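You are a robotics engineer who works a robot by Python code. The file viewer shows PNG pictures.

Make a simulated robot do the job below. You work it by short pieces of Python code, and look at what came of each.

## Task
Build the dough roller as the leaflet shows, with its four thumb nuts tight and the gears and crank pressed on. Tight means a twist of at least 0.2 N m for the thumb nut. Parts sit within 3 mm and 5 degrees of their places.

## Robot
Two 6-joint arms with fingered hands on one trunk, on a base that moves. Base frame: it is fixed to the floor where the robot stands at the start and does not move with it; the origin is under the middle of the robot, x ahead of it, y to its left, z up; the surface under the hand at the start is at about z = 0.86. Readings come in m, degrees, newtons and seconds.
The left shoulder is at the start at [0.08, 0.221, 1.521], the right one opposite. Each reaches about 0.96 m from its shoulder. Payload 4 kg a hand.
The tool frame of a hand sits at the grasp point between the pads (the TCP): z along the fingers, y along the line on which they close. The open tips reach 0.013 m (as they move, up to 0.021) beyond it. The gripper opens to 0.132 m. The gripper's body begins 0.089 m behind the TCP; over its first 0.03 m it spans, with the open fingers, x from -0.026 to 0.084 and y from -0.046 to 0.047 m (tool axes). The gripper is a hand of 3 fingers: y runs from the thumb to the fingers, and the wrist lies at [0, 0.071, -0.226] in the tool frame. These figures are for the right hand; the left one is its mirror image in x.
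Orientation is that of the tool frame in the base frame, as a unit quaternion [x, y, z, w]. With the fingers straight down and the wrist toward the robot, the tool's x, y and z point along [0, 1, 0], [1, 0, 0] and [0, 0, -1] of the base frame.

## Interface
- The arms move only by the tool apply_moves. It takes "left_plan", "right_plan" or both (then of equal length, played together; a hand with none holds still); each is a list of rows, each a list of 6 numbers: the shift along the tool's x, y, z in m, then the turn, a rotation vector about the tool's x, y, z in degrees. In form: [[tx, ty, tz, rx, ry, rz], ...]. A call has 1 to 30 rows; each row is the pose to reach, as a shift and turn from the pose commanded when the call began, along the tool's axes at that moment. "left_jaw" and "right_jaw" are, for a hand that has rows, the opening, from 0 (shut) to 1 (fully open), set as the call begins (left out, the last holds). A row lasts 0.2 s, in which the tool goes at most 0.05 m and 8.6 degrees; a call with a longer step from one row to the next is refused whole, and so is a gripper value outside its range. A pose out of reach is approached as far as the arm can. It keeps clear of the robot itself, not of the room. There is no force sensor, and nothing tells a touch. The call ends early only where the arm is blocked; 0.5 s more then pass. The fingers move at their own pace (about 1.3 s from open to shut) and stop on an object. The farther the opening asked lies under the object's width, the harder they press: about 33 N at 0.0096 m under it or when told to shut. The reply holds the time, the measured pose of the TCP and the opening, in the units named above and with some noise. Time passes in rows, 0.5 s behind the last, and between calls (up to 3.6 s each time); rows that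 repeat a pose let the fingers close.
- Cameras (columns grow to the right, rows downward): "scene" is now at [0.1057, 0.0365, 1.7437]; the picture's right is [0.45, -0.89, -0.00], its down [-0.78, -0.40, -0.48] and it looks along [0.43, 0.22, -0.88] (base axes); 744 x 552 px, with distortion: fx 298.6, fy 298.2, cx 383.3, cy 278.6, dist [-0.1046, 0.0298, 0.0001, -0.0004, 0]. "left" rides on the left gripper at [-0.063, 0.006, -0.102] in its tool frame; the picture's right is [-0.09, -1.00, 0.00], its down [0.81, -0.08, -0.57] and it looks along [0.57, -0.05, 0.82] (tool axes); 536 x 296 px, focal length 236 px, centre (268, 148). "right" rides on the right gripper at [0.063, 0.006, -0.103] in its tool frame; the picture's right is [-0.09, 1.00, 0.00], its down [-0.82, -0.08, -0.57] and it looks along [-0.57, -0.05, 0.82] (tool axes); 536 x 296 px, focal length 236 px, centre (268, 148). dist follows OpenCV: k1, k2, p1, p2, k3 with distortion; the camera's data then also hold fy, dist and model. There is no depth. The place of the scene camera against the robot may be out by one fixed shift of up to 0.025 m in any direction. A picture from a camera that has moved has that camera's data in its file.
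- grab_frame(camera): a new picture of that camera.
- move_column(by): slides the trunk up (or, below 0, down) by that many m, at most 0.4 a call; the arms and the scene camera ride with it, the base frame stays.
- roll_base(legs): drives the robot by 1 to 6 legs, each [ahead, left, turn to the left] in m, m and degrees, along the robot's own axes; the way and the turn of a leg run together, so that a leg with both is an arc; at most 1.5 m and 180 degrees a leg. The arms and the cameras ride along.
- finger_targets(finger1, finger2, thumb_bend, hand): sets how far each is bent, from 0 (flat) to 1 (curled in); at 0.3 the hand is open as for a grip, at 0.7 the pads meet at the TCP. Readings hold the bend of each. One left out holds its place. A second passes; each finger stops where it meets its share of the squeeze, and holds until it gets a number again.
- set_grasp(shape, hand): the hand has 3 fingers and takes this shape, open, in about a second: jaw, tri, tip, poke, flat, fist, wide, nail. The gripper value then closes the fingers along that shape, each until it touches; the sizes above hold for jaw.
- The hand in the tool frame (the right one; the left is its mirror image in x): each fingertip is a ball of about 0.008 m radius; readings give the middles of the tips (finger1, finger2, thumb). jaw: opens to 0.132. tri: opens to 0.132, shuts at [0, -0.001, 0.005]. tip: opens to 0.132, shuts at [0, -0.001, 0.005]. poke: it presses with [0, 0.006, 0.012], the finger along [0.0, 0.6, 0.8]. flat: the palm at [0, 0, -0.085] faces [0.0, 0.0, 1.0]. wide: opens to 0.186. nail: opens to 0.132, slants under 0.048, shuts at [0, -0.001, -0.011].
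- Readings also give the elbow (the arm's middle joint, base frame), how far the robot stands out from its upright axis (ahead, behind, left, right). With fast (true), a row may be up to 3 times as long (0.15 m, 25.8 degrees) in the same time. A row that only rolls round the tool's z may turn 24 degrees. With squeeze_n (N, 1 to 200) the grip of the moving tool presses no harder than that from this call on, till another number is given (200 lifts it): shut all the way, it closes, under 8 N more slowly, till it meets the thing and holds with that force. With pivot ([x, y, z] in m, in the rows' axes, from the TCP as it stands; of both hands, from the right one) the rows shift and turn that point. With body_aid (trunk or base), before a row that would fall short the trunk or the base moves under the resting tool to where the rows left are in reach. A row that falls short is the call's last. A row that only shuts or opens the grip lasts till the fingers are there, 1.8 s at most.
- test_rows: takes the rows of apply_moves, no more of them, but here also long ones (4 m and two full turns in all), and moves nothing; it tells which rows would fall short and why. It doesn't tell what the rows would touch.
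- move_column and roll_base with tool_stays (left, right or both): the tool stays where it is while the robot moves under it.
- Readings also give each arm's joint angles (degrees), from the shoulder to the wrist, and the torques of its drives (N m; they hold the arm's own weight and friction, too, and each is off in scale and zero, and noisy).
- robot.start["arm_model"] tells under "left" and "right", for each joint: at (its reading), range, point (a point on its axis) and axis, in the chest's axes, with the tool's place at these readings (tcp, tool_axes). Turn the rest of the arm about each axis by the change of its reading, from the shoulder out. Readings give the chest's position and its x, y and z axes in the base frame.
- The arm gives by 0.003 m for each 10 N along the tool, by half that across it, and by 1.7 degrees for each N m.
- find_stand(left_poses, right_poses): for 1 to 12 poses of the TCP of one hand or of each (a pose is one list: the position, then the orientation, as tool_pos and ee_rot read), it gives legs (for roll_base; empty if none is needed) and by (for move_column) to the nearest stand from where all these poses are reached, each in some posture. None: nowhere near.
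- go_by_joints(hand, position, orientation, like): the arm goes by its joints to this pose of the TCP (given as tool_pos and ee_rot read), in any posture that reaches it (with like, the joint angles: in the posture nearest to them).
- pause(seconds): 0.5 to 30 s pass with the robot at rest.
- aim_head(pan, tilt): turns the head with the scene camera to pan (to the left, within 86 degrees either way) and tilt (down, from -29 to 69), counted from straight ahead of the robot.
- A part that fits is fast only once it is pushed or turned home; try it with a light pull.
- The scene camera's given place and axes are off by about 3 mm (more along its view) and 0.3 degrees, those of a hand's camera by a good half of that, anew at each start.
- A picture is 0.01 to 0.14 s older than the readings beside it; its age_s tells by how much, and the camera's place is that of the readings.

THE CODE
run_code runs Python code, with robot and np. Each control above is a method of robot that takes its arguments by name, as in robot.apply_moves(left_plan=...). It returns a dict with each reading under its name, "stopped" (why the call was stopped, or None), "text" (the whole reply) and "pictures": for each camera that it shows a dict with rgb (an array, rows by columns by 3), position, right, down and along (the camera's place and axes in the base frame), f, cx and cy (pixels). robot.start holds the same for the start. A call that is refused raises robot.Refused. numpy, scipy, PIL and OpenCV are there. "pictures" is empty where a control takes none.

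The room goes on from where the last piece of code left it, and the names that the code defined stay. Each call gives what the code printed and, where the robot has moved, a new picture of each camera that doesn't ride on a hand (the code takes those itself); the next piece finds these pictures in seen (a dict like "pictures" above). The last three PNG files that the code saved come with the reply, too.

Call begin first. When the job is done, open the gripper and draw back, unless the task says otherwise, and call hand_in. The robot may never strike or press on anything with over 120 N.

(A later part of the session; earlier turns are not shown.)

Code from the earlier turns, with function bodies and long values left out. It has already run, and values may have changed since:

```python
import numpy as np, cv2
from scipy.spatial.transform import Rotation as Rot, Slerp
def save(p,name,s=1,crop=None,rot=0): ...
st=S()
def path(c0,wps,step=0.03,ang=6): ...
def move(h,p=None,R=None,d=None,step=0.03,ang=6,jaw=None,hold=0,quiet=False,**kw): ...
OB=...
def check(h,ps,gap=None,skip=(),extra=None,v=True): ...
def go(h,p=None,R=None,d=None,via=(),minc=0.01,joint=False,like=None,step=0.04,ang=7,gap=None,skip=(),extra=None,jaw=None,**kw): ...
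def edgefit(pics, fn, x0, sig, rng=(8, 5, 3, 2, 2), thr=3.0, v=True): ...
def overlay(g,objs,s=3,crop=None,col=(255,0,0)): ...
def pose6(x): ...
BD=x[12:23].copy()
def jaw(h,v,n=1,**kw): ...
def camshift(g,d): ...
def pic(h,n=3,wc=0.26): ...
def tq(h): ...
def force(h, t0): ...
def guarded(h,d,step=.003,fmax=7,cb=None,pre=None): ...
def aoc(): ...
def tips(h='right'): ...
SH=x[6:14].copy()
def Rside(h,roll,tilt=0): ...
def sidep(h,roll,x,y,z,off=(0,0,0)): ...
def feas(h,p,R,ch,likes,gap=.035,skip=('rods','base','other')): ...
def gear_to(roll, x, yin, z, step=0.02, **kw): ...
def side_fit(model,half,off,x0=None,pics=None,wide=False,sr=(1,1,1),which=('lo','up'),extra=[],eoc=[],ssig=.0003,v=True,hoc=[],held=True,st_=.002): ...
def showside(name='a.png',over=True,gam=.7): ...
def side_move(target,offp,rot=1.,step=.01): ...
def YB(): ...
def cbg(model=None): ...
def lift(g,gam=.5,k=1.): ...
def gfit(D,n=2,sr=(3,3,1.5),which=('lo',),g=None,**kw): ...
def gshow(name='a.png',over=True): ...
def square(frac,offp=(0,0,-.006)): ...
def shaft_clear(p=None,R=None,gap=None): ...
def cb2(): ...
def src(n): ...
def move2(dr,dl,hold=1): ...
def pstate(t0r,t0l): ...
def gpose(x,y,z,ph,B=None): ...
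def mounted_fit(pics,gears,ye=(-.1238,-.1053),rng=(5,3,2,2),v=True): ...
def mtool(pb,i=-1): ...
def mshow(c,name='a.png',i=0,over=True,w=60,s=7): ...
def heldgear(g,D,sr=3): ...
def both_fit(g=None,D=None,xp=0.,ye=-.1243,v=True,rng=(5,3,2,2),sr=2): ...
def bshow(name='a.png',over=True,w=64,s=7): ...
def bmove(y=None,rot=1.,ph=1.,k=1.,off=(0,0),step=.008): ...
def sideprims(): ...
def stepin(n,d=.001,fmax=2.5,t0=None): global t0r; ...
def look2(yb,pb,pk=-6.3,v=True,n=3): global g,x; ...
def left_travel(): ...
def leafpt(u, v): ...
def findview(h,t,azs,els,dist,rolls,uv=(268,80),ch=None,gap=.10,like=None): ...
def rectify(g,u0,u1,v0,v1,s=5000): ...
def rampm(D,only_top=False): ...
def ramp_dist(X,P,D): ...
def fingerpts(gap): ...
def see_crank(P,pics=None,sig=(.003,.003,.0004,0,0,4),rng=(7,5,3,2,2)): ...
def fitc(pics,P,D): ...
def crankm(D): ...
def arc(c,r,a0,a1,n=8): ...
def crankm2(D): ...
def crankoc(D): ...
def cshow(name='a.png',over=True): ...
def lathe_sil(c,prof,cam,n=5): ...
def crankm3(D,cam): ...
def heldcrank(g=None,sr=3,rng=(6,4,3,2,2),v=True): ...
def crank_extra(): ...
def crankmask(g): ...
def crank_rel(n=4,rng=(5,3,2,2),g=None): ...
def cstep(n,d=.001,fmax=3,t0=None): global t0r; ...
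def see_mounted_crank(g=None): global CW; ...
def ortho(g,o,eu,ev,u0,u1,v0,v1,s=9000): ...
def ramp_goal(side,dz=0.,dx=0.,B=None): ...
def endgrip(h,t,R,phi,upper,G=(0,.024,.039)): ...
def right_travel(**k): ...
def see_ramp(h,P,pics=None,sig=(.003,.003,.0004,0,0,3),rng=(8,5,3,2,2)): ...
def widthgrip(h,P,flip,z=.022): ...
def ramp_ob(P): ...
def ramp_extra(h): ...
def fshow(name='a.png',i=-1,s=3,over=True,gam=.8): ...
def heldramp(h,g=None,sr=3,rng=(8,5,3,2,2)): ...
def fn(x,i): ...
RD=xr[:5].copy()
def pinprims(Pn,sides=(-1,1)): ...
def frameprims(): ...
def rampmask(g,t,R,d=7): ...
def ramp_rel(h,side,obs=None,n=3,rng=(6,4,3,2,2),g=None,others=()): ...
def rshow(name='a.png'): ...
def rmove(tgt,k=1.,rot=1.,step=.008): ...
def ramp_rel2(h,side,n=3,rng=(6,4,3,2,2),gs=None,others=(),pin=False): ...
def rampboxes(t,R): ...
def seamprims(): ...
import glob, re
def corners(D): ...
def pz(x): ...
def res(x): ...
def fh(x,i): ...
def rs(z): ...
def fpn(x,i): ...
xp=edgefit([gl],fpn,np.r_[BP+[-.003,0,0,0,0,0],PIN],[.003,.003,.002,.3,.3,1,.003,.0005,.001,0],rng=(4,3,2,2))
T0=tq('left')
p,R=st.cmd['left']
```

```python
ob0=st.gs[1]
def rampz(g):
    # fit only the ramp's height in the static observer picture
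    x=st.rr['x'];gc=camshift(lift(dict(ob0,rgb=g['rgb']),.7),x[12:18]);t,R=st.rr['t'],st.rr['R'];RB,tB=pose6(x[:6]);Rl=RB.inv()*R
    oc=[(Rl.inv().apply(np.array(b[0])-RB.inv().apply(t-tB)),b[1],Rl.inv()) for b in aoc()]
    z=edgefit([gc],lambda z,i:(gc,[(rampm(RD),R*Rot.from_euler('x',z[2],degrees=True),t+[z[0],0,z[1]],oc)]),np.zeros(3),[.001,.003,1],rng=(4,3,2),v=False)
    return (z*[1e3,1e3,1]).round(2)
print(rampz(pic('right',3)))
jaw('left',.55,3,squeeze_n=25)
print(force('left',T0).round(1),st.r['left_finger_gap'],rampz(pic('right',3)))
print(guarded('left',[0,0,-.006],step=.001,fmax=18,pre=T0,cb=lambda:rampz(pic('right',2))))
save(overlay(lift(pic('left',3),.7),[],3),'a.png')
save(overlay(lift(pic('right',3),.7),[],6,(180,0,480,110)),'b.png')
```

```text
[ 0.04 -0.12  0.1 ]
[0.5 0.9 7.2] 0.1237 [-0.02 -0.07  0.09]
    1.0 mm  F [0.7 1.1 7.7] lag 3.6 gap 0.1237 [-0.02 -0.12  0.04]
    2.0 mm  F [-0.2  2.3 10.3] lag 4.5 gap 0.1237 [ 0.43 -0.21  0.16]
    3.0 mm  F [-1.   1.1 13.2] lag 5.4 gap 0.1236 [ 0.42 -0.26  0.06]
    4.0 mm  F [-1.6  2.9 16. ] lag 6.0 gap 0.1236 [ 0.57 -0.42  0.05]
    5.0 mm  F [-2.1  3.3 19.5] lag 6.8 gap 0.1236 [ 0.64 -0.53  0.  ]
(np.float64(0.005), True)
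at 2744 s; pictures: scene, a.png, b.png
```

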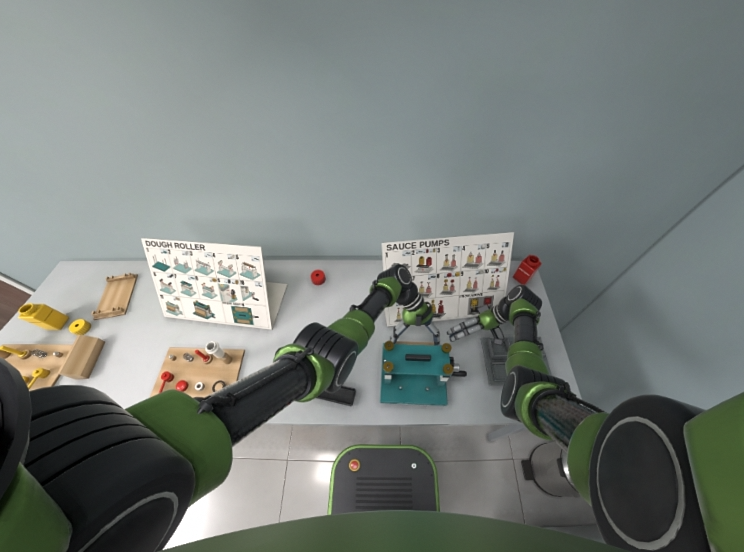

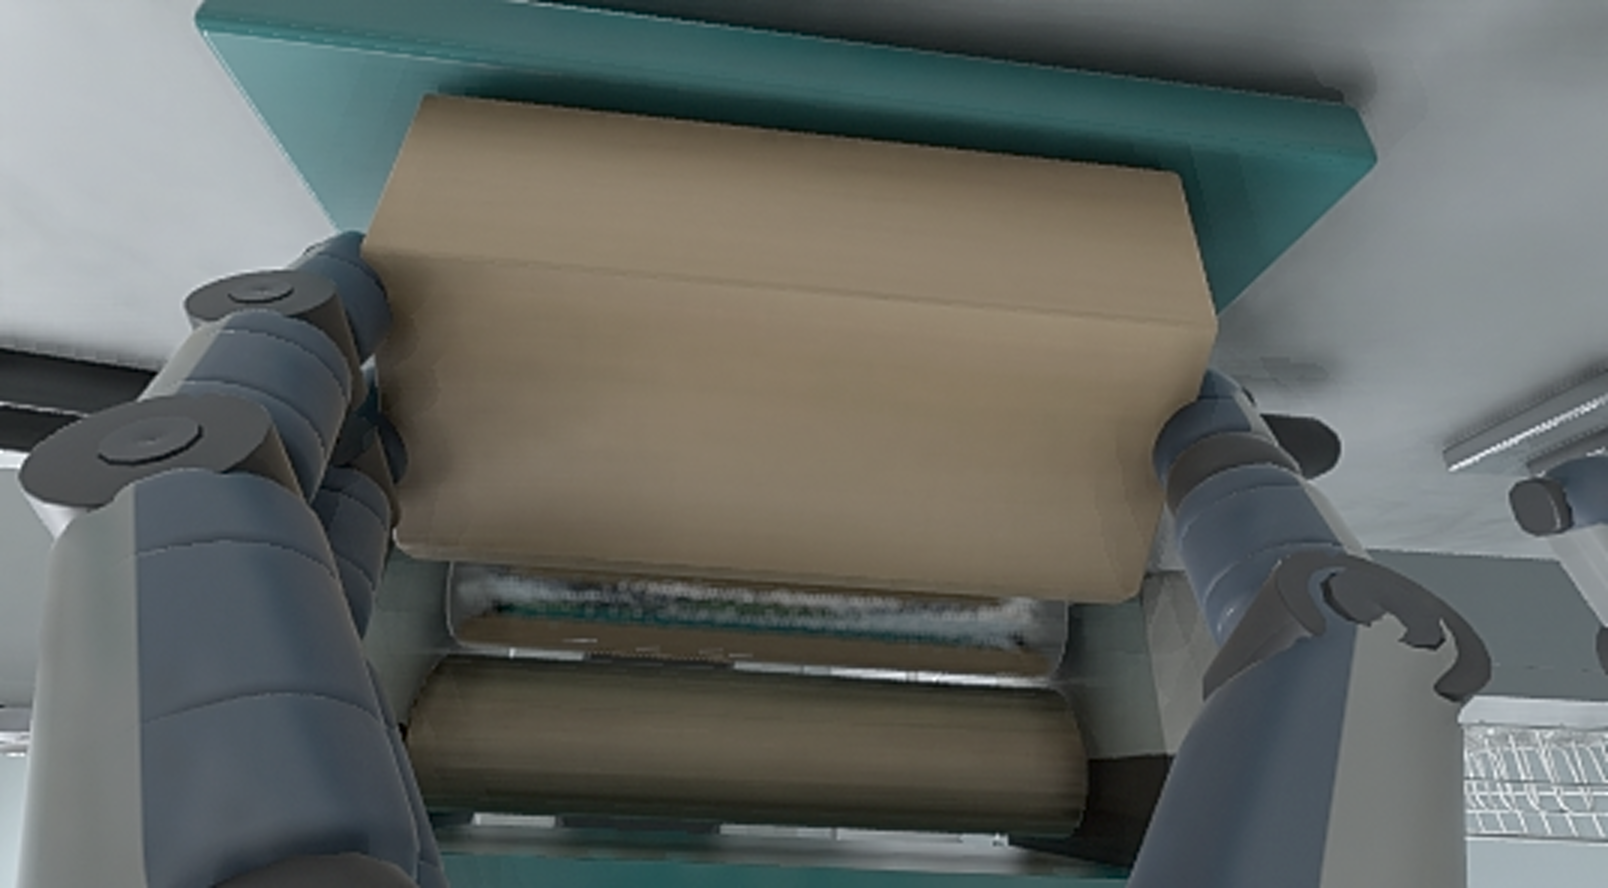

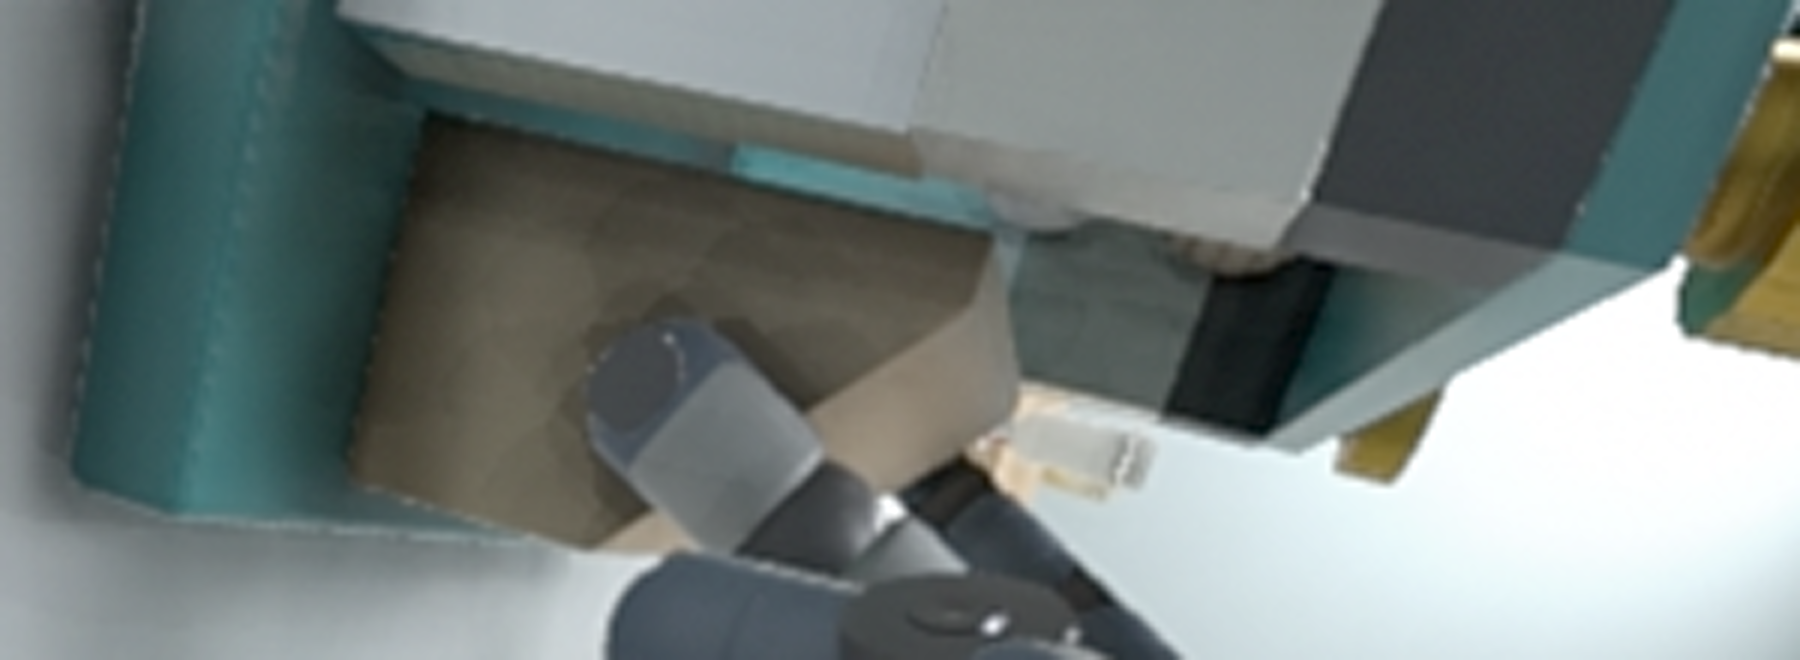

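```python
move('left',d=[0,0,.0055],hold=2,quiet=True);print(force('left',T0).round(1))
print(SH,RD,BD,sorted(glob.glob('*.png'))[:80])
gR3=pic('right',6);gl=lift(gR3,.6);gm=dict(gl)
fp=frameprims()+seamprims()
t,R=ramp_goal(1,dz=.0015,B=xp[:6]);gm['mask']=rampmask(gR3,t,R,9)
B=edgefit([gm],lambda x,i:(gm,[(fp,*pose6(x),aoc())]),xp[:6],[.003,.003,.002,.3,.3,1],rng=(3,2,2));print((B-xp[:6]).round(4))
ims=[]
for dz in(0,.003):
    t,R=ramp_goal(1,dz=dz,B=B);ims.append(overlay(gl,[(rampm(RD),R,t,[]),(fp,*pose6(B),aoc())],9,(190,0,400,105)))
save(ims[0],'a.png');save(ims[1],'b.png')
```

```text
[0.  1.7 5.9]
[ 0.      0.0621  0.0046 -0.1238  0.      0.0971  0.0038 -0.1053] [0.1317 0.0437 0.0677 0.0343 0.008 ] [0.095  0.1    0.014  0.03   0.08   0.1393 0.0037 0.052  0.04   0.0167 0.0031] ['a.png', 'b.png', 'b0.png', 'b1.png', 'c.png', 'l.png', 'o.png', 'r.png', 's.png']
fit n 151 median px 0.21 inl 0.69
[-0.0005 -0.0006 -0.0002 -0.1065  0.0406  0.3675]
at 2745 s; pictures: scene, a.png, b.png
```

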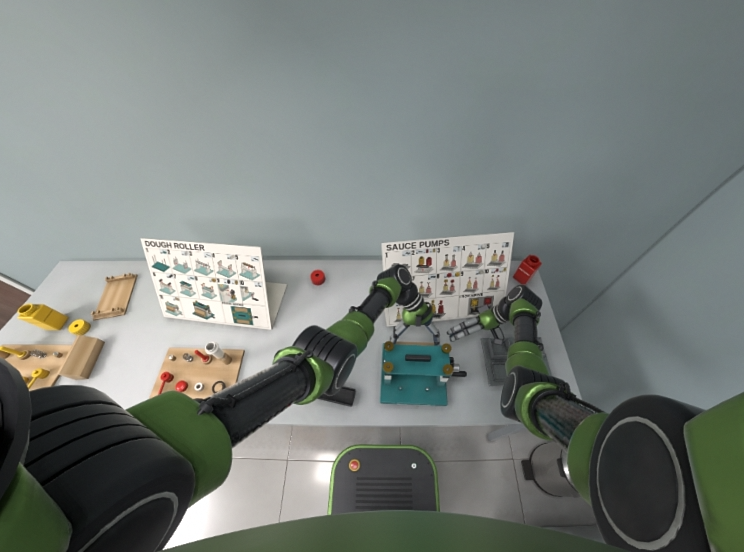

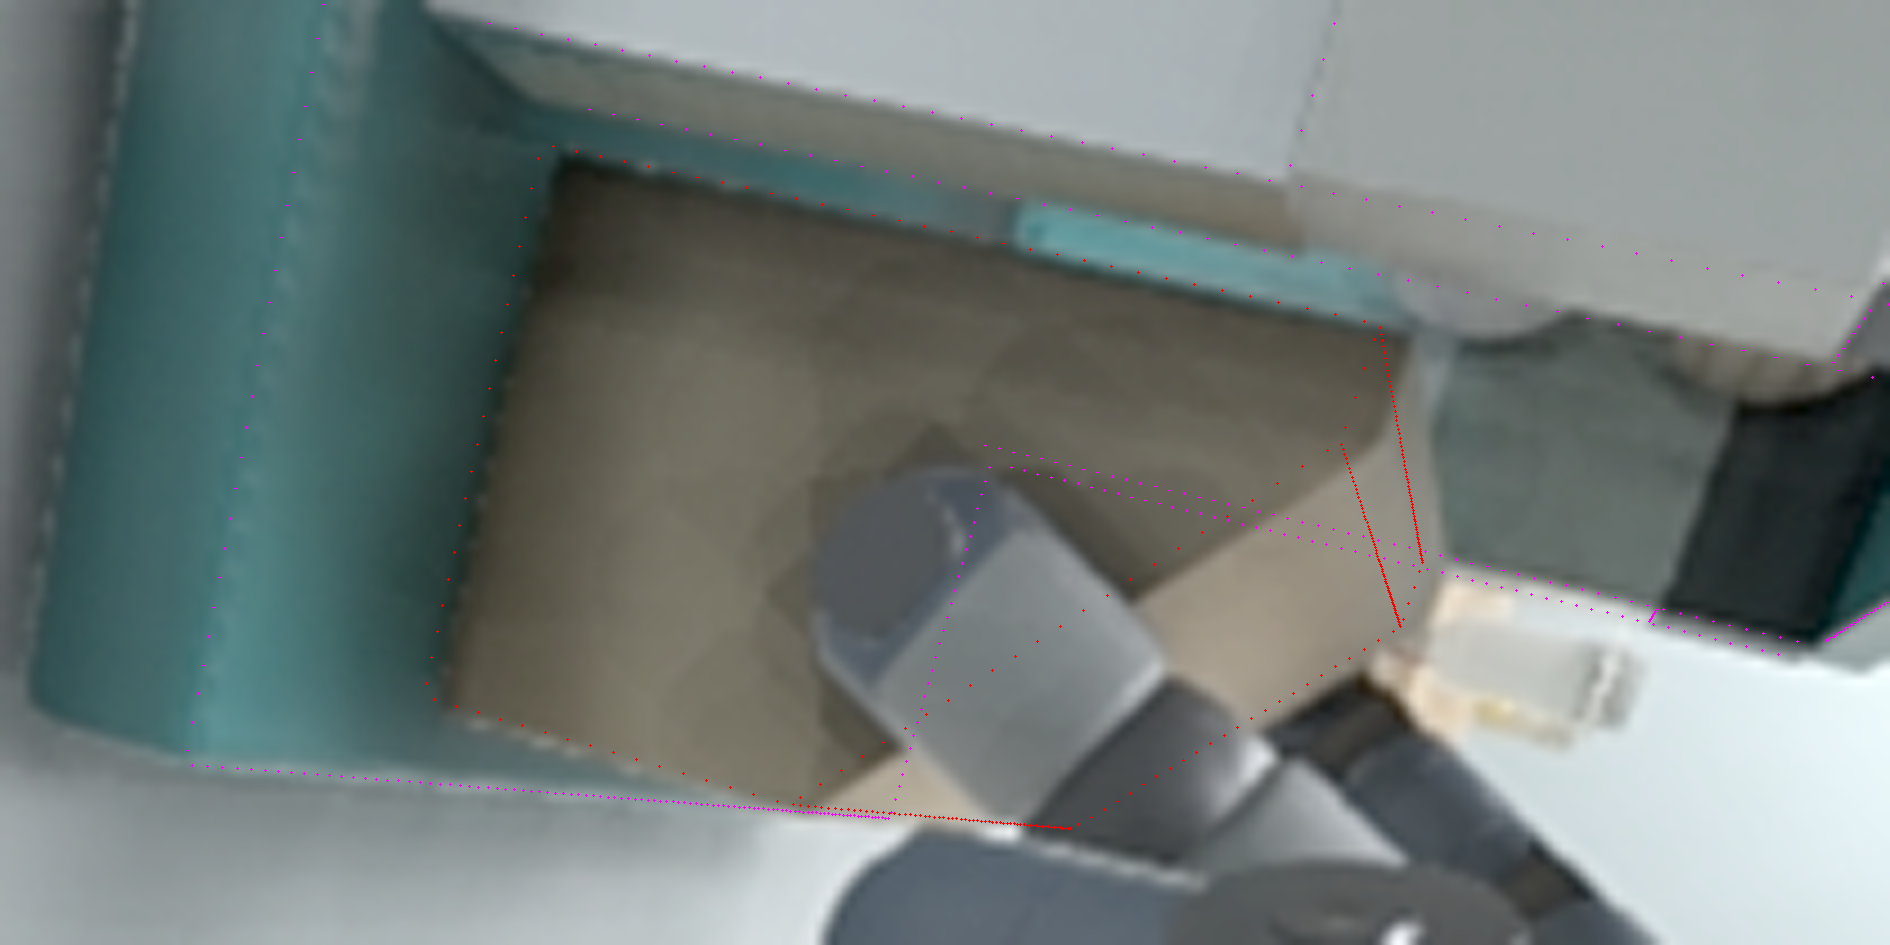

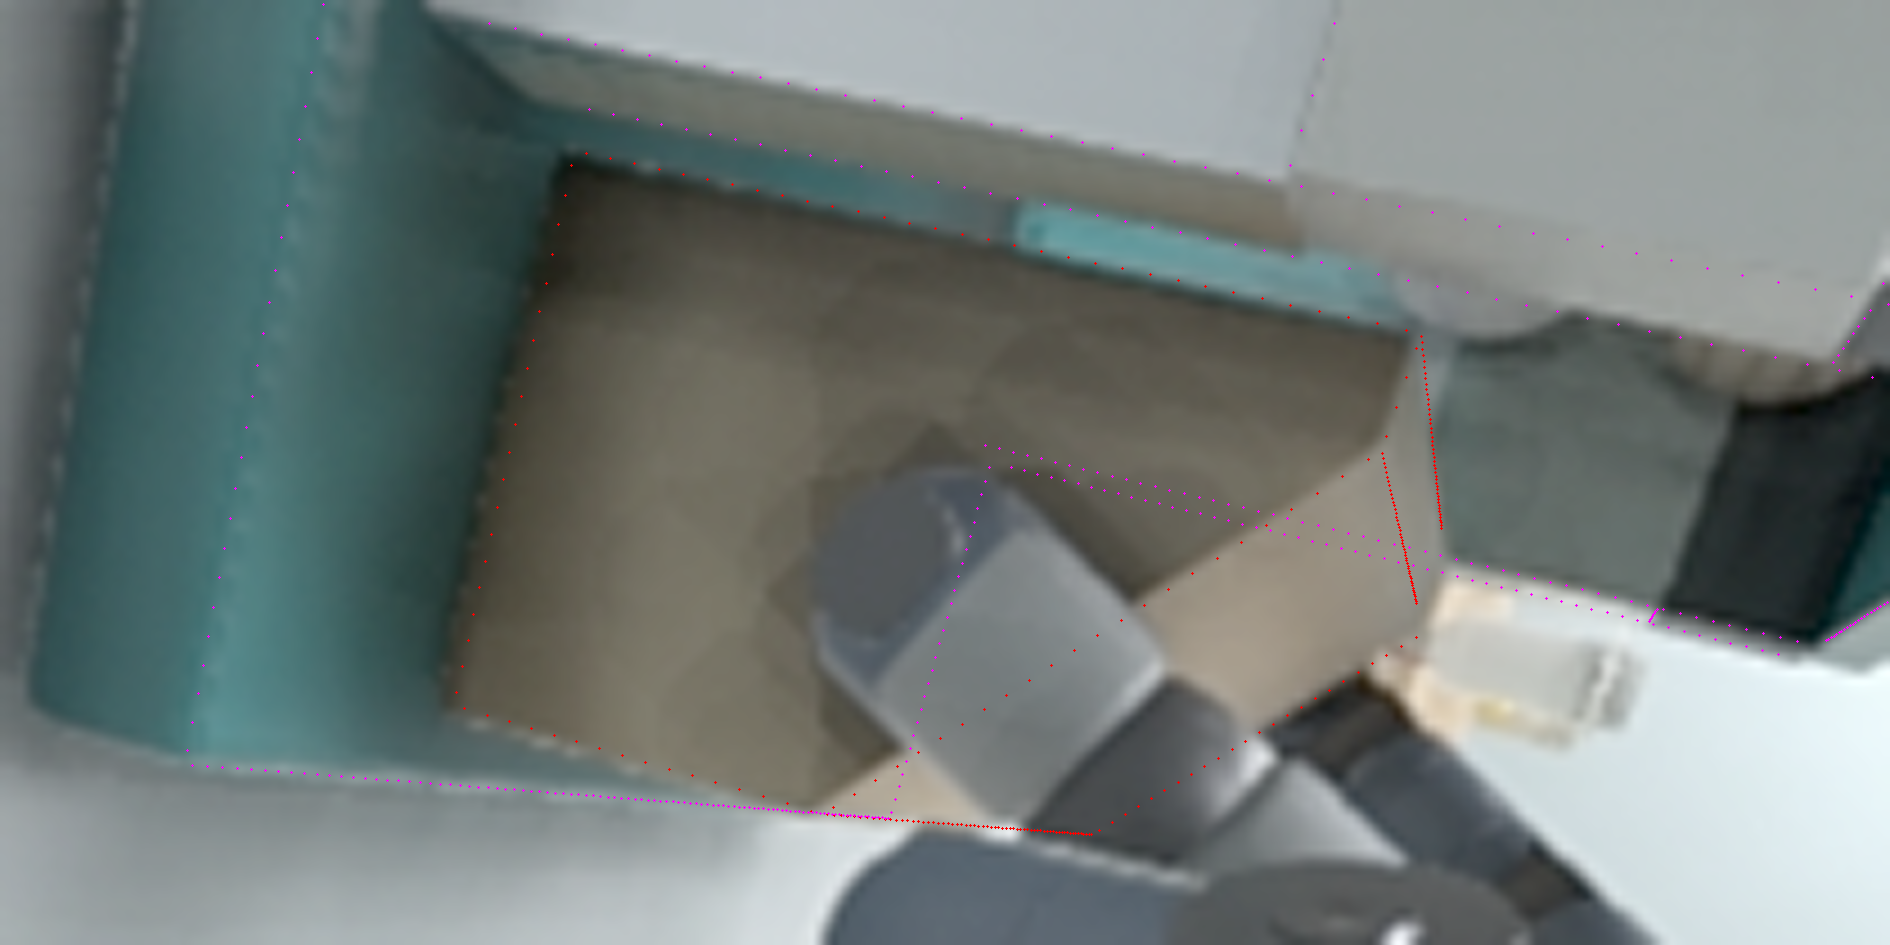

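```python
RB,tB=pose6(B)
blk=[('line',[.042,-.089,0],[.042,-.071,0],None,None),('line',[.03,-.089,0],[.042,-.089,0],None,None),('line',[.042,-.089,0],[.042,-.089,.01],None,None),('line',[.042,-.071,0],[.042,-.071,.01],None,None)]
t,R=ramp_goal(1,dz=0,B=B)
save(overlay(lift(gR3,.5),[(rampm(RD),R,t,[]),(blk,RB,tB,[])],18,(200,0,290,50)),'a.png')
ob0=gR3
print(rampz(pic('right',3)))
for k in range(7):
    move('left',d=[0,0,.001],hold=1,quiet=True);print(k+1,force('left',T0).round(1),rampz(pic('right',2)),st.r['left_finger_gap'])
```

```text
[-0.31  0.01  0.24]
1 [1.4 1.1 2.5] [-0.34  0.03  0.23] 0.1236
2 [ 0.1  0.4 -0.8] [-0.44 -0.03  0.46] 0.1236
3 [ 0.5  0.  -1.2] [-0.43  0.36  0.92] 0.1236
4 [ 0.1 -1.6 -1.2] [-0.59  1.36  0.79] 0.123
5 [-0.  -0.  -0.3] [-0.46  1.64  0.87] 0.123
6 [ 0.4  0.1 -0.4] [-0.07  3.25  0.84] 0.123
7 [ 0.6 -0.1 -0.8] [-0.68  3.63  1.09] 0.123
at 2749 s; pictures: scene, a.png
```

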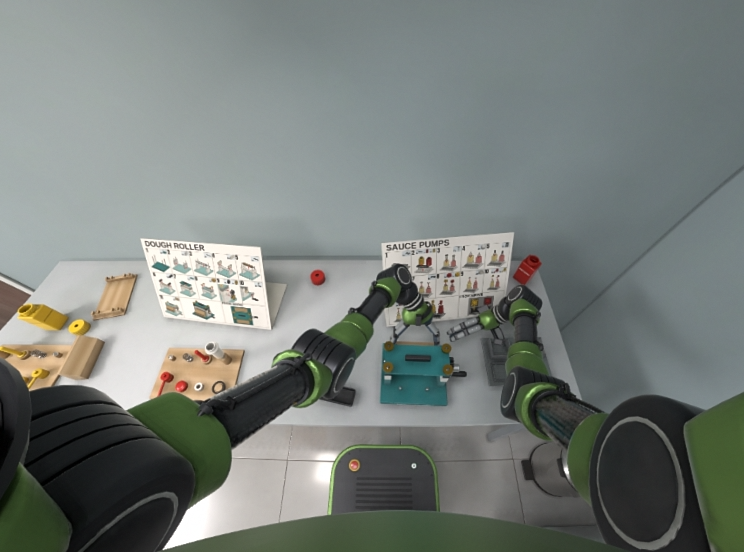

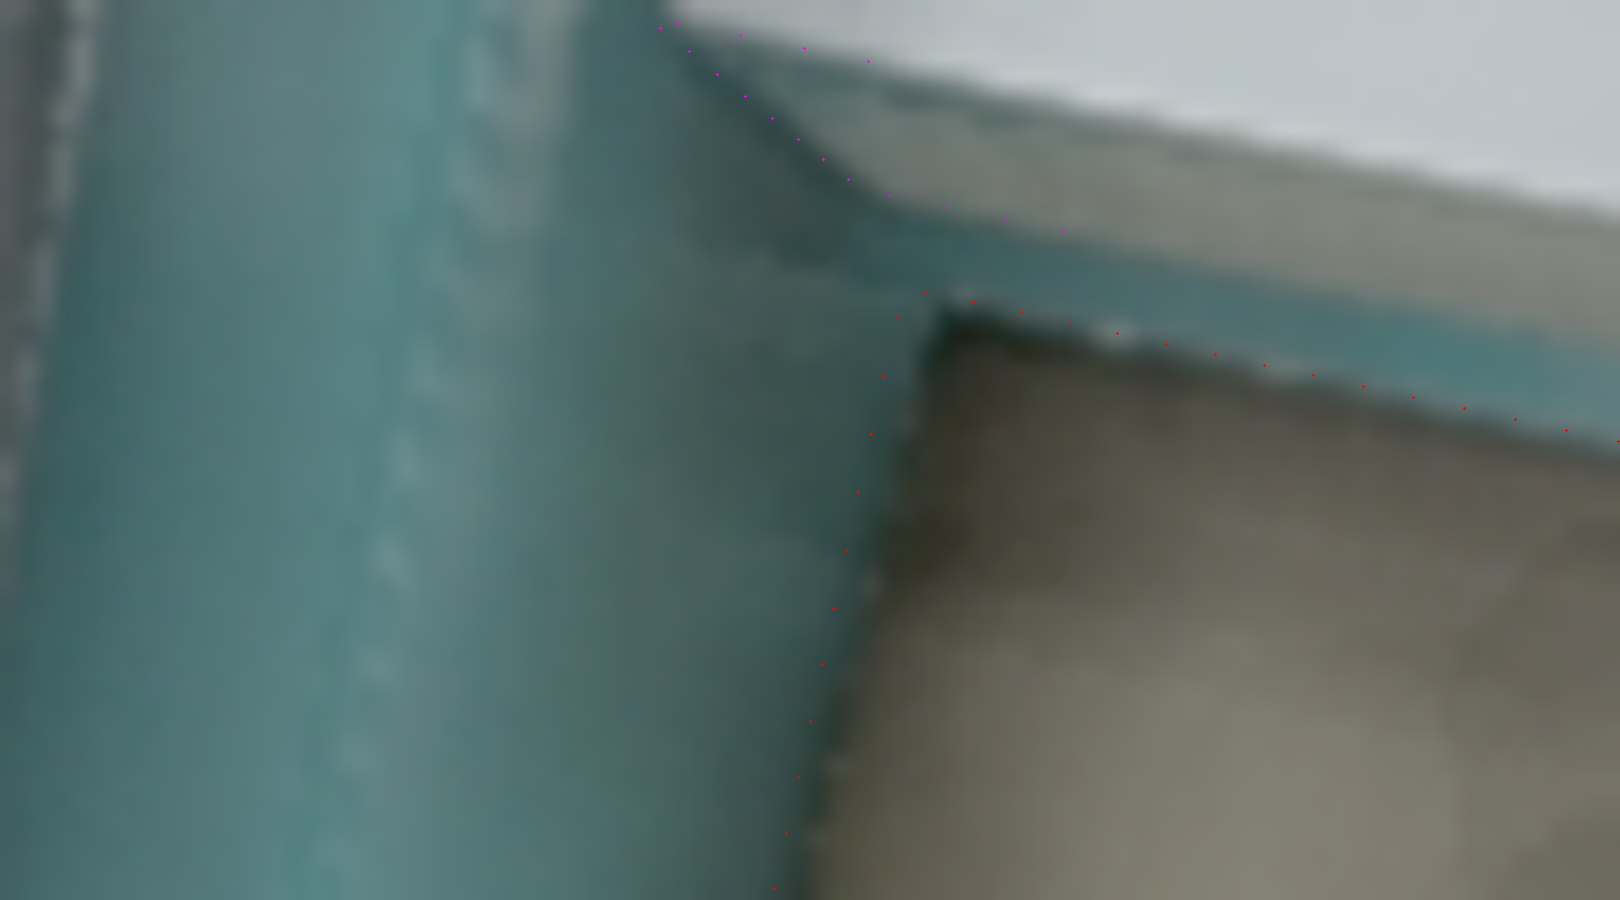

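```python
jaw('left',.5,3,squeeze_n=33)
cbk=lambda:rampz(pic('right',2))
print(guarded('left',[0,0,-.018],step=.0015,fmax=31,pre=T0,cb=cbk))
gR4=pic('right',6)
save(np.vstack([overlay(lift(g,.6),[],9,(190,0,400,105)) for g in(gR3,gR4)]),'a.png')
```

```text
1.5 mm  F [ 1.1 -0.1  0.6] lag 1.4 gap 0.1211 [-0.63  3.16  1.14]
    3.0 mm  F [ 0.4 -2.1  1. ] lag 0.9 gap 0.121 [-0.6   1.81  1.01]
    4.5 mm  F [0.3 0.5 1.7] lag -0.1 gap 0.121 [-0.42  0.09  0.8 ]
    6.0 mm  F [0.9 0.8 3.7] lag 1.1 gap 0.121 [-0.57 -0.02  0.36]
    7.5 mm  F [1.2 0.9 7.2] lag 2.2 gap 0.1209 [-0.4  -0.12  0.18]
    9.0 mm  F [-0.9  0.3 12.4] lag 3.5 gap 0.1208 [-0.05 -0.18  0.14]
   10.5 mm  F [-2.   0.2 15.5] lag 4.8 gap 0.1207 [ 0.18 -0.24  0.11]
   12.0 mm  F [-2.7  1.4 19.5] lag 6.2 gap 0.1207 [-0.01 -0.34  0.07]
   13.5 mm  F [-3.2  1.8 22.2] lag 8.2 gap 0.1202 [ 0.3  -0.46  0.09]
   15.0 mm  F [-5.   2.1 26.9] lag 9.5 gap 0.1202 [ 0.71 -0.8   0.05]
   16.5 mm  F [-5.8  3.5 30.2] lag 10.6 gap 0.1201 [ 0.76 -0.8   0.04]
   18.0 mm  F [-6.4  2.1 30.3] lag 11.5 gap 0.1201 [ 0.9  -0.86  0.02]
(np.float64(0.018), False)
at 2756 s; pictures: scene, a.png
```

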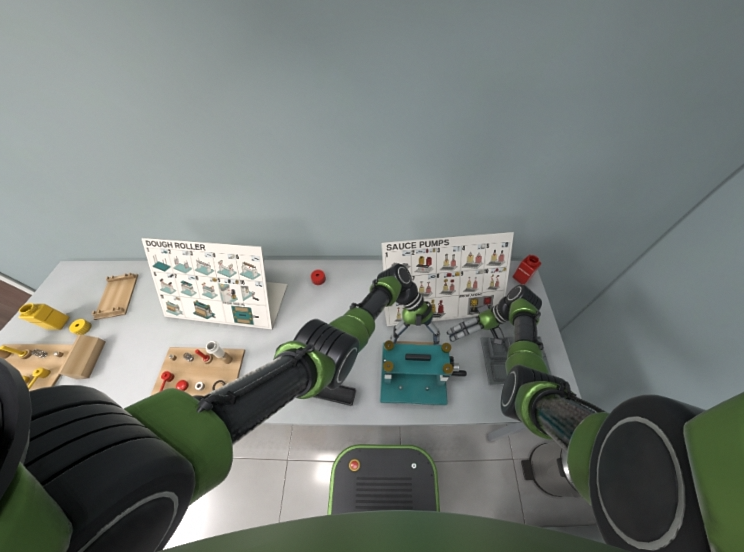

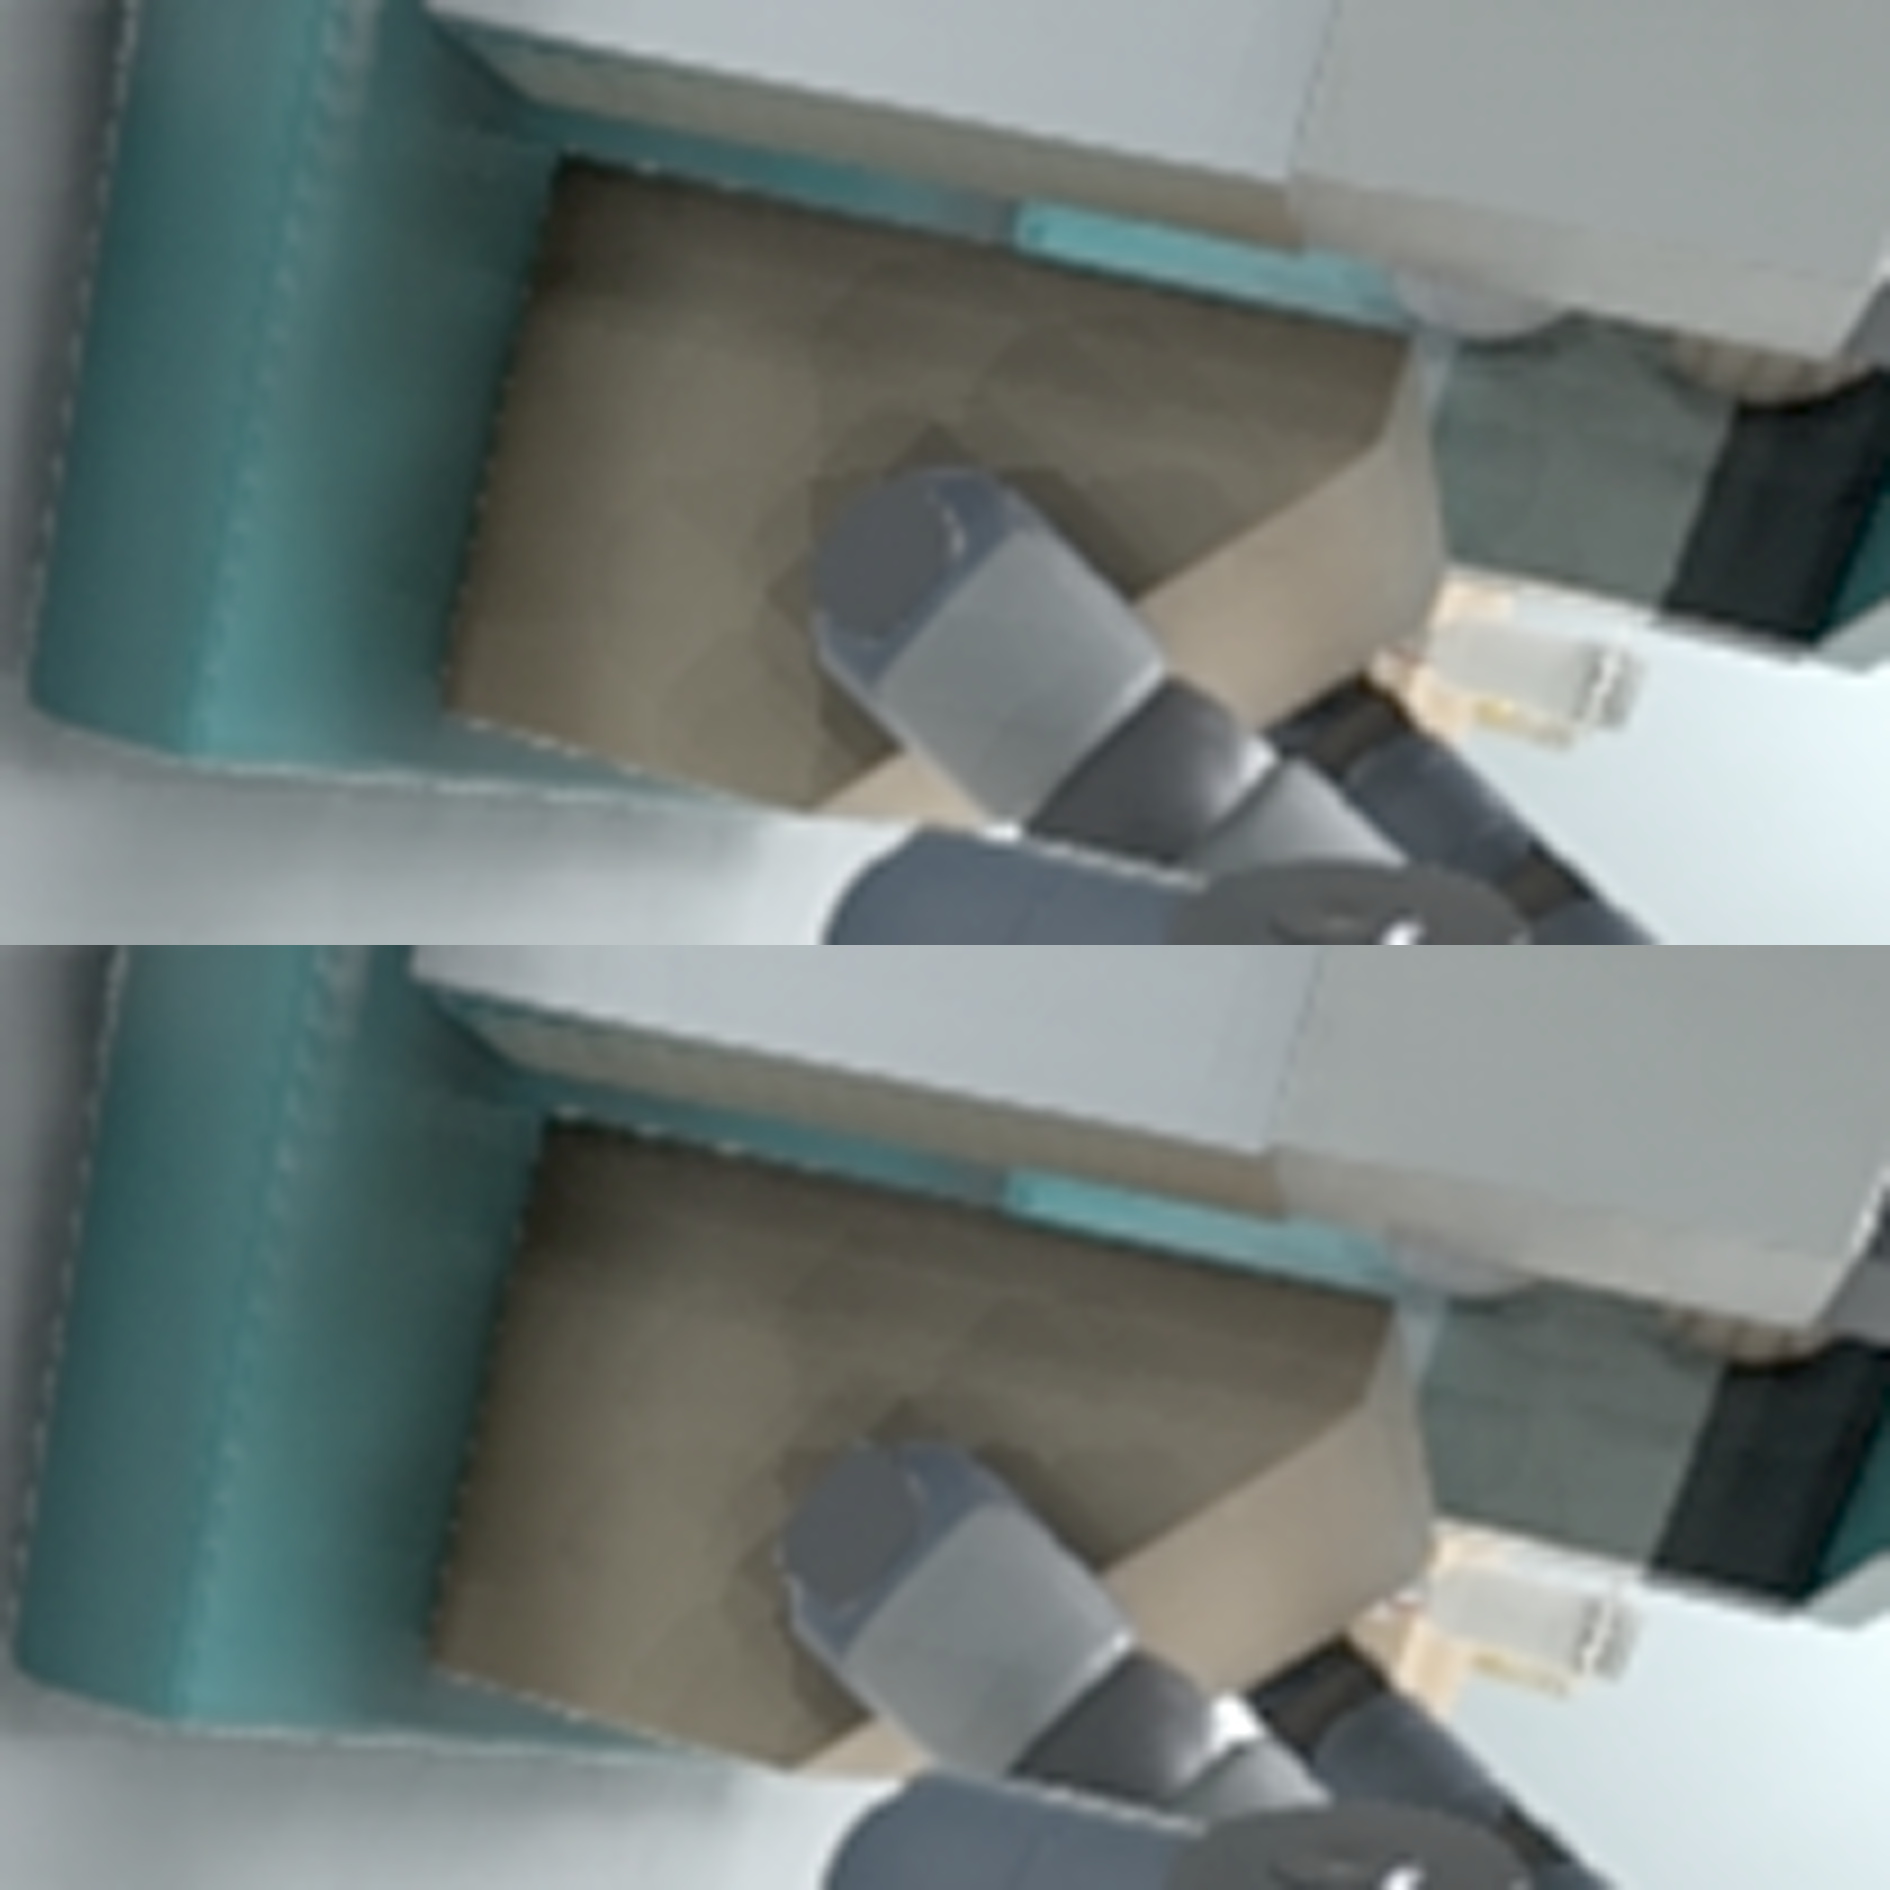

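```python
move('left',d=[0,0,.0115],step=.004,hold=2,quiet=True);print(force('left',T0).round(1))
go('right',d=[0,-.025,.01],minc=.004)
jaw('left',.81,6,squeeze_n=20);print(tips('left'),force('left',T0).round(1))
save(overlay(lift(pic('right',3),.7),[],3),'b.png')
p,R=st.cmd['left'];print(R.apply([0,0,1]))
print(check('left',path(st.cmd['left'],[(p+[.004,0,.05],R),(p+[.004,0,.2],R)],.02,5),None,(),None))
```

```text
[ 1.4 -2.3  1.6]
check right 1 clear (0.026, 'pockets', 24, 0) ikerr 0.0 maxstep 2 lim 29 q [  23.   21.    0.   52.   26.  -85. -143.]
right pos [ 0.5269 -0.394   0.9405] err mm [-0.2 -0.6  1.3] deg [-0.1 -0.2 -0.1] gap 0.0136 q [23.4, 20.2, 0.0, 53.9, 26.2, -85.6, -142.5]
[[-12.2, 82.6, -0.3], [11.7, 82.9, -0.4], [-0.1, -83.4, -0.8]] [ 0.3 -0.1  2.4]
[-0.4776  0.0034 -0.8786]
check left 11 clear (0.002, 'rods', 9, 0) ikerr 0.0 maxstep 5 lim 10 q [ -26.   29.    0.   79.   50. -105.  140.]
(0.002, 1.2539535656068258e-11, np.float64(5.215910276498157), np.float64(10.216672240988004))
at 2761 s; pictures: scene, b.png
```

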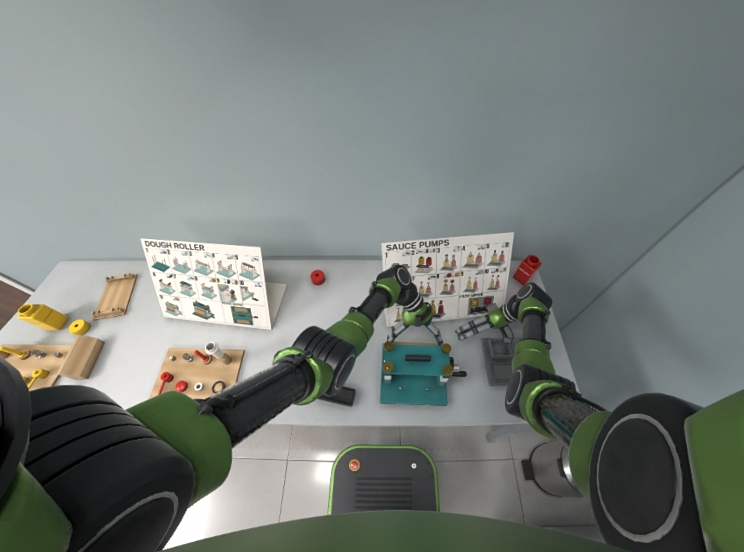

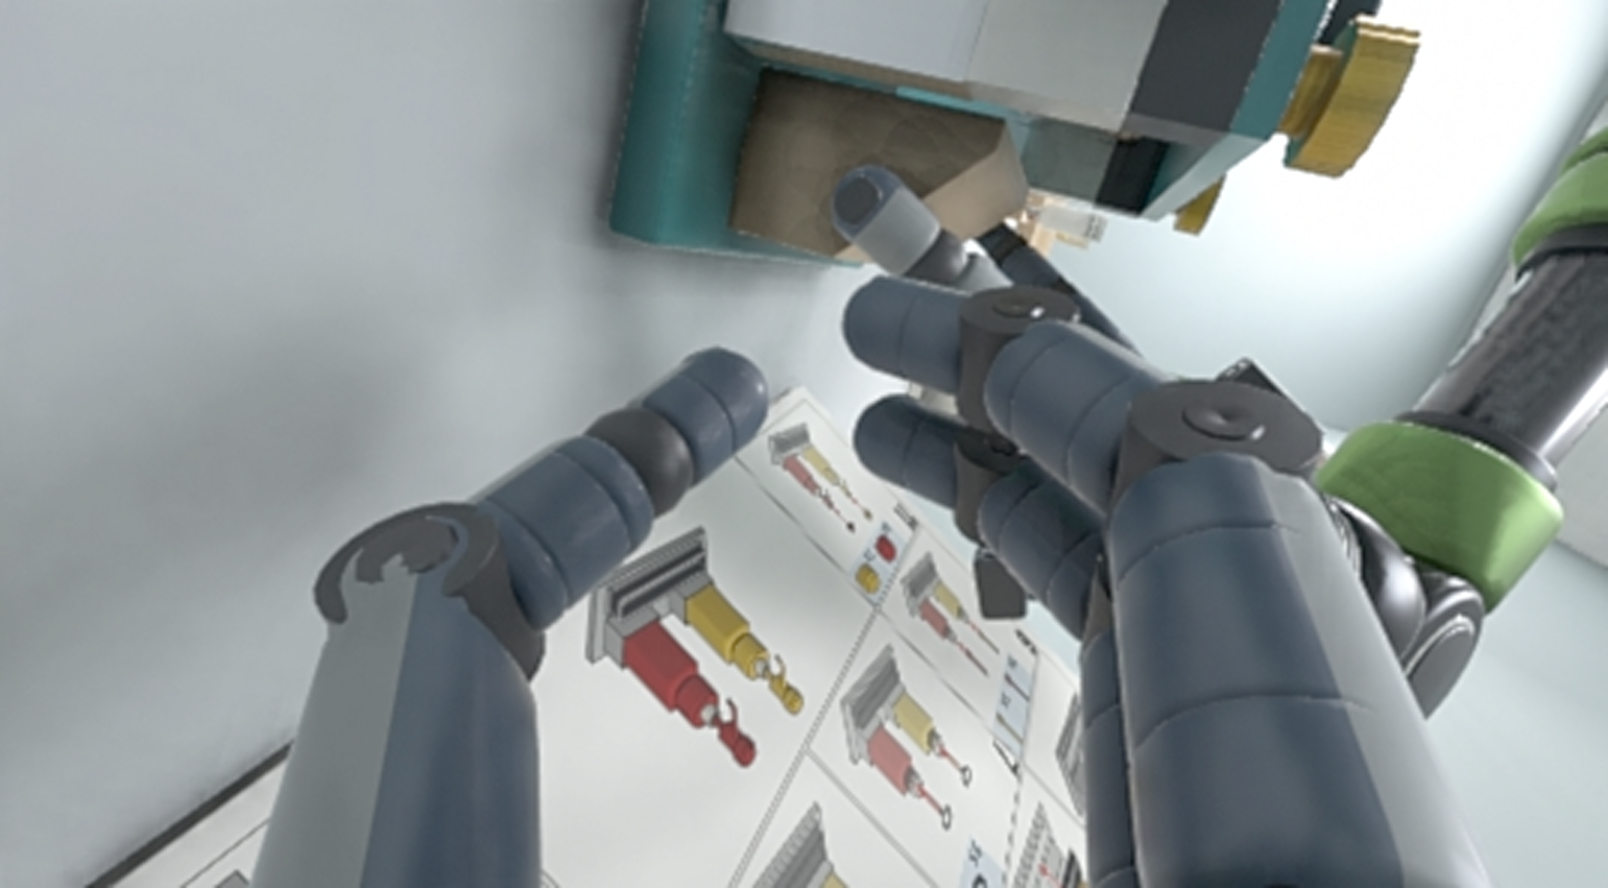

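```python
p,R=st.cmd['left']
via=[(p+[.007,0,.025],R),(p+[.016,0,.07],R)]
for sk in [(),('rods','base')]:
    check('left',path(st.cmd['left'],via+[(p+[.018,0,.17],R)],.02,5),None,sk,None)
go('left',p+[.018,0,.17],via=via,step=.02,minc=.001)
gL5=pic('left',4);gR5=pic('right',4)
save(overlay(lift(gL5,.7),[],3),'a.png');save(overlay(lift(gR5,.7),[],3),'b.png')
print(src('left_travel'),src('right_travel'),src('feas'),src('sdrive'))
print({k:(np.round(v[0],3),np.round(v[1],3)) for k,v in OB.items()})
```

```text
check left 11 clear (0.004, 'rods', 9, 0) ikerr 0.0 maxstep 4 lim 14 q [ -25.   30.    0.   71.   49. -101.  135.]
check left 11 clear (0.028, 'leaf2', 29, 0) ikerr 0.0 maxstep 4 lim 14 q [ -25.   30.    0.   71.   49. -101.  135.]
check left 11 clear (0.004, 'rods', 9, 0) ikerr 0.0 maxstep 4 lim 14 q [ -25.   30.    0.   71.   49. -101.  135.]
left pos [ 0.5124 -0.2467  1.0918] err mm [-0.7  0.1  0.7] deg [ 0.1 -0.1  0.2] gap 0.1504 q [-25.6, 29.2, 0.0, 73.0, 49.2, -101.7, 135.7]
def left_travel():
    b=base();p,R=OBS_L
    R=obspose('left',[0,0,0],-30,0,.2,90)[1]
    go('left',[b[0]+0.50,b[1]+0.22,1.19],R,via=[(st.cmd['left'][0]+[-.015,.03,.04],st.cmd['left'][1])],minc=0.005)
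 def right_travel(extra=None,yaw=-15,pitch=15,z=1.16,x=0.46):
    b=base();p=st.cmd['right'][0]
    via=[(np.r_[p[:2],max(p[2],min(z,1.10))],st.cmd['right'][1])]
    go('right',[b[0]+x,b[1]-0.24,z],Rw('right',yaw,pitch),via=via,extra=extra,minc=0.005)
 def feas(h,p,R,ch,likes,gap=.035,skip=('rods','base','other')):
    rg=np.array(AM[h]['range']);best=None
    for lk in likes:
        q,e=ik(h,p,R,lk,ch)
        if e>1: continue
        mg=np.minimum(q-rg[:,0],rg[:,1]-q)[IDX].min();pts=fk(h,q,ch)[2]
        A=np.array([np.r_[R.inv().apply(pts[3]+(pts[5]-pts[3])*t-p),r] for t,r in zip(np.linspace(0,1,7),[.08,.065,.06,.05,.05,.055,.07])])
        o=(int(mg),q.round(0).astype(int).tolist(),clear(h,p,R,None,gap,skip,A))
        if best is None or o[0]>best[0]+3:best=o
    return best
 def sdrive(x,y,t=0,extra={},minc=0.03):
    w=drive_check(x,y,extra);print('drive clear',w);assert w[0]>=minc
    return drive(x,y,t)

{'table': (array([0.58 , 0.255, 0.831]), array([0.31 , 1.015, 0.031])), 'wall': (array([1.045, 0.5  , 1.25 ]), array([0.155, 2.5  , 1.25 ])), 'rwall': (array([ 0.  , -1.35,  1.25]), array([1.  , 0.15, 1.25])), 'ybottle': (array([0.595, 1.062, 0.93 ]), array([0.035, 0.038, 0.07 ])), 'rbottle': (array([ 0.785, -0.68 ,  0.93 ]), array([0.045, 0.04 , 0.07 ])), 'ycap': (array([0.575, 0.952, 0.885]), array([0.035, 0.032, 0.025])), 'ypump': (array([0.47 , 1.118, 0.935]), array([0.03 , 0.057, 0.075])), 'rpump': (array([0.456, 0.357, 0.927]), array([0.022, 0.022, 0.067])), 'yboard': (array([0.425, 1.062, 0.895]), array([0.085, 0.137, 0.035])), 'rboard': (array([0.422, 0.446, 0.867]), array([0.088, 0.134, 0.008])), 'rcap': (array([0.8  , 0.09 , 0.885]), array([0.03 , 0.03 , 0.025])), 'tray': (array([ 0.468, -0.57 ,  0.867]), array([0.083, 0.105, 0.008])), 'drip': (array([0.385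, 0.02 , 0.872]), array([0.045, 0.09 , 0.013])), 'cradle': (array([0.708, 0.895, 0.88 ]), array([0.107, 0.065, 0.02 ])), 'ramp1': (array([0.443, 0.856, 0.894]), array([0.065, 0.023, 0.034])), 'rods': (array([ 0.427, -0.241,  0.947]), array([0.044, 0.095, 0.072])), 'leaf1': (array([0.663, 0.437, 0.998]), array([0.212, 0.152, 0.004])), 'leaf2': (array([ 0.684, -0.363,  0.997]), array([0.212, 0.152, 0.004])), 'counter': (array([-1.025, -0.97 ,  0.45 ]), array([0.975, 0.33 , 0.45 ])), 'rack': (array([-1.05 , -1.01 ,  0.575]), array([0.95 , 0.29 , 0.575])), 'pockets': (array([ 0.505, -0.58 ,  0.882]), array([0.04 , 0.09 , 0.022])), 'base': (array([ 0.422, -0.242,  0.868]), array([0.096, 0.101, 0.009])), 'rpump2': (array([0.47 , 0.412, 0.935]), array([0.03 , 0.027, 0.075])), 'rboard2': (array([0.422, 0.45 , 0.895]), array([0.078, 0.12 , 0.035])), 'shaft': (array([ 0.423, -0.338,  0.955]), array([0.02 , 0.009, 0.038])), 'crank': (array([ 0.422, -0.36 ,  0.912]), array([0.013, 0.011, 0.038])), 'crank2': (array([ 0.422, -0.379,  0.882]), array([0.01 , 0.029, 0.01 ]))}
at 2763 s; pictures: scene, a.png, b.png
```

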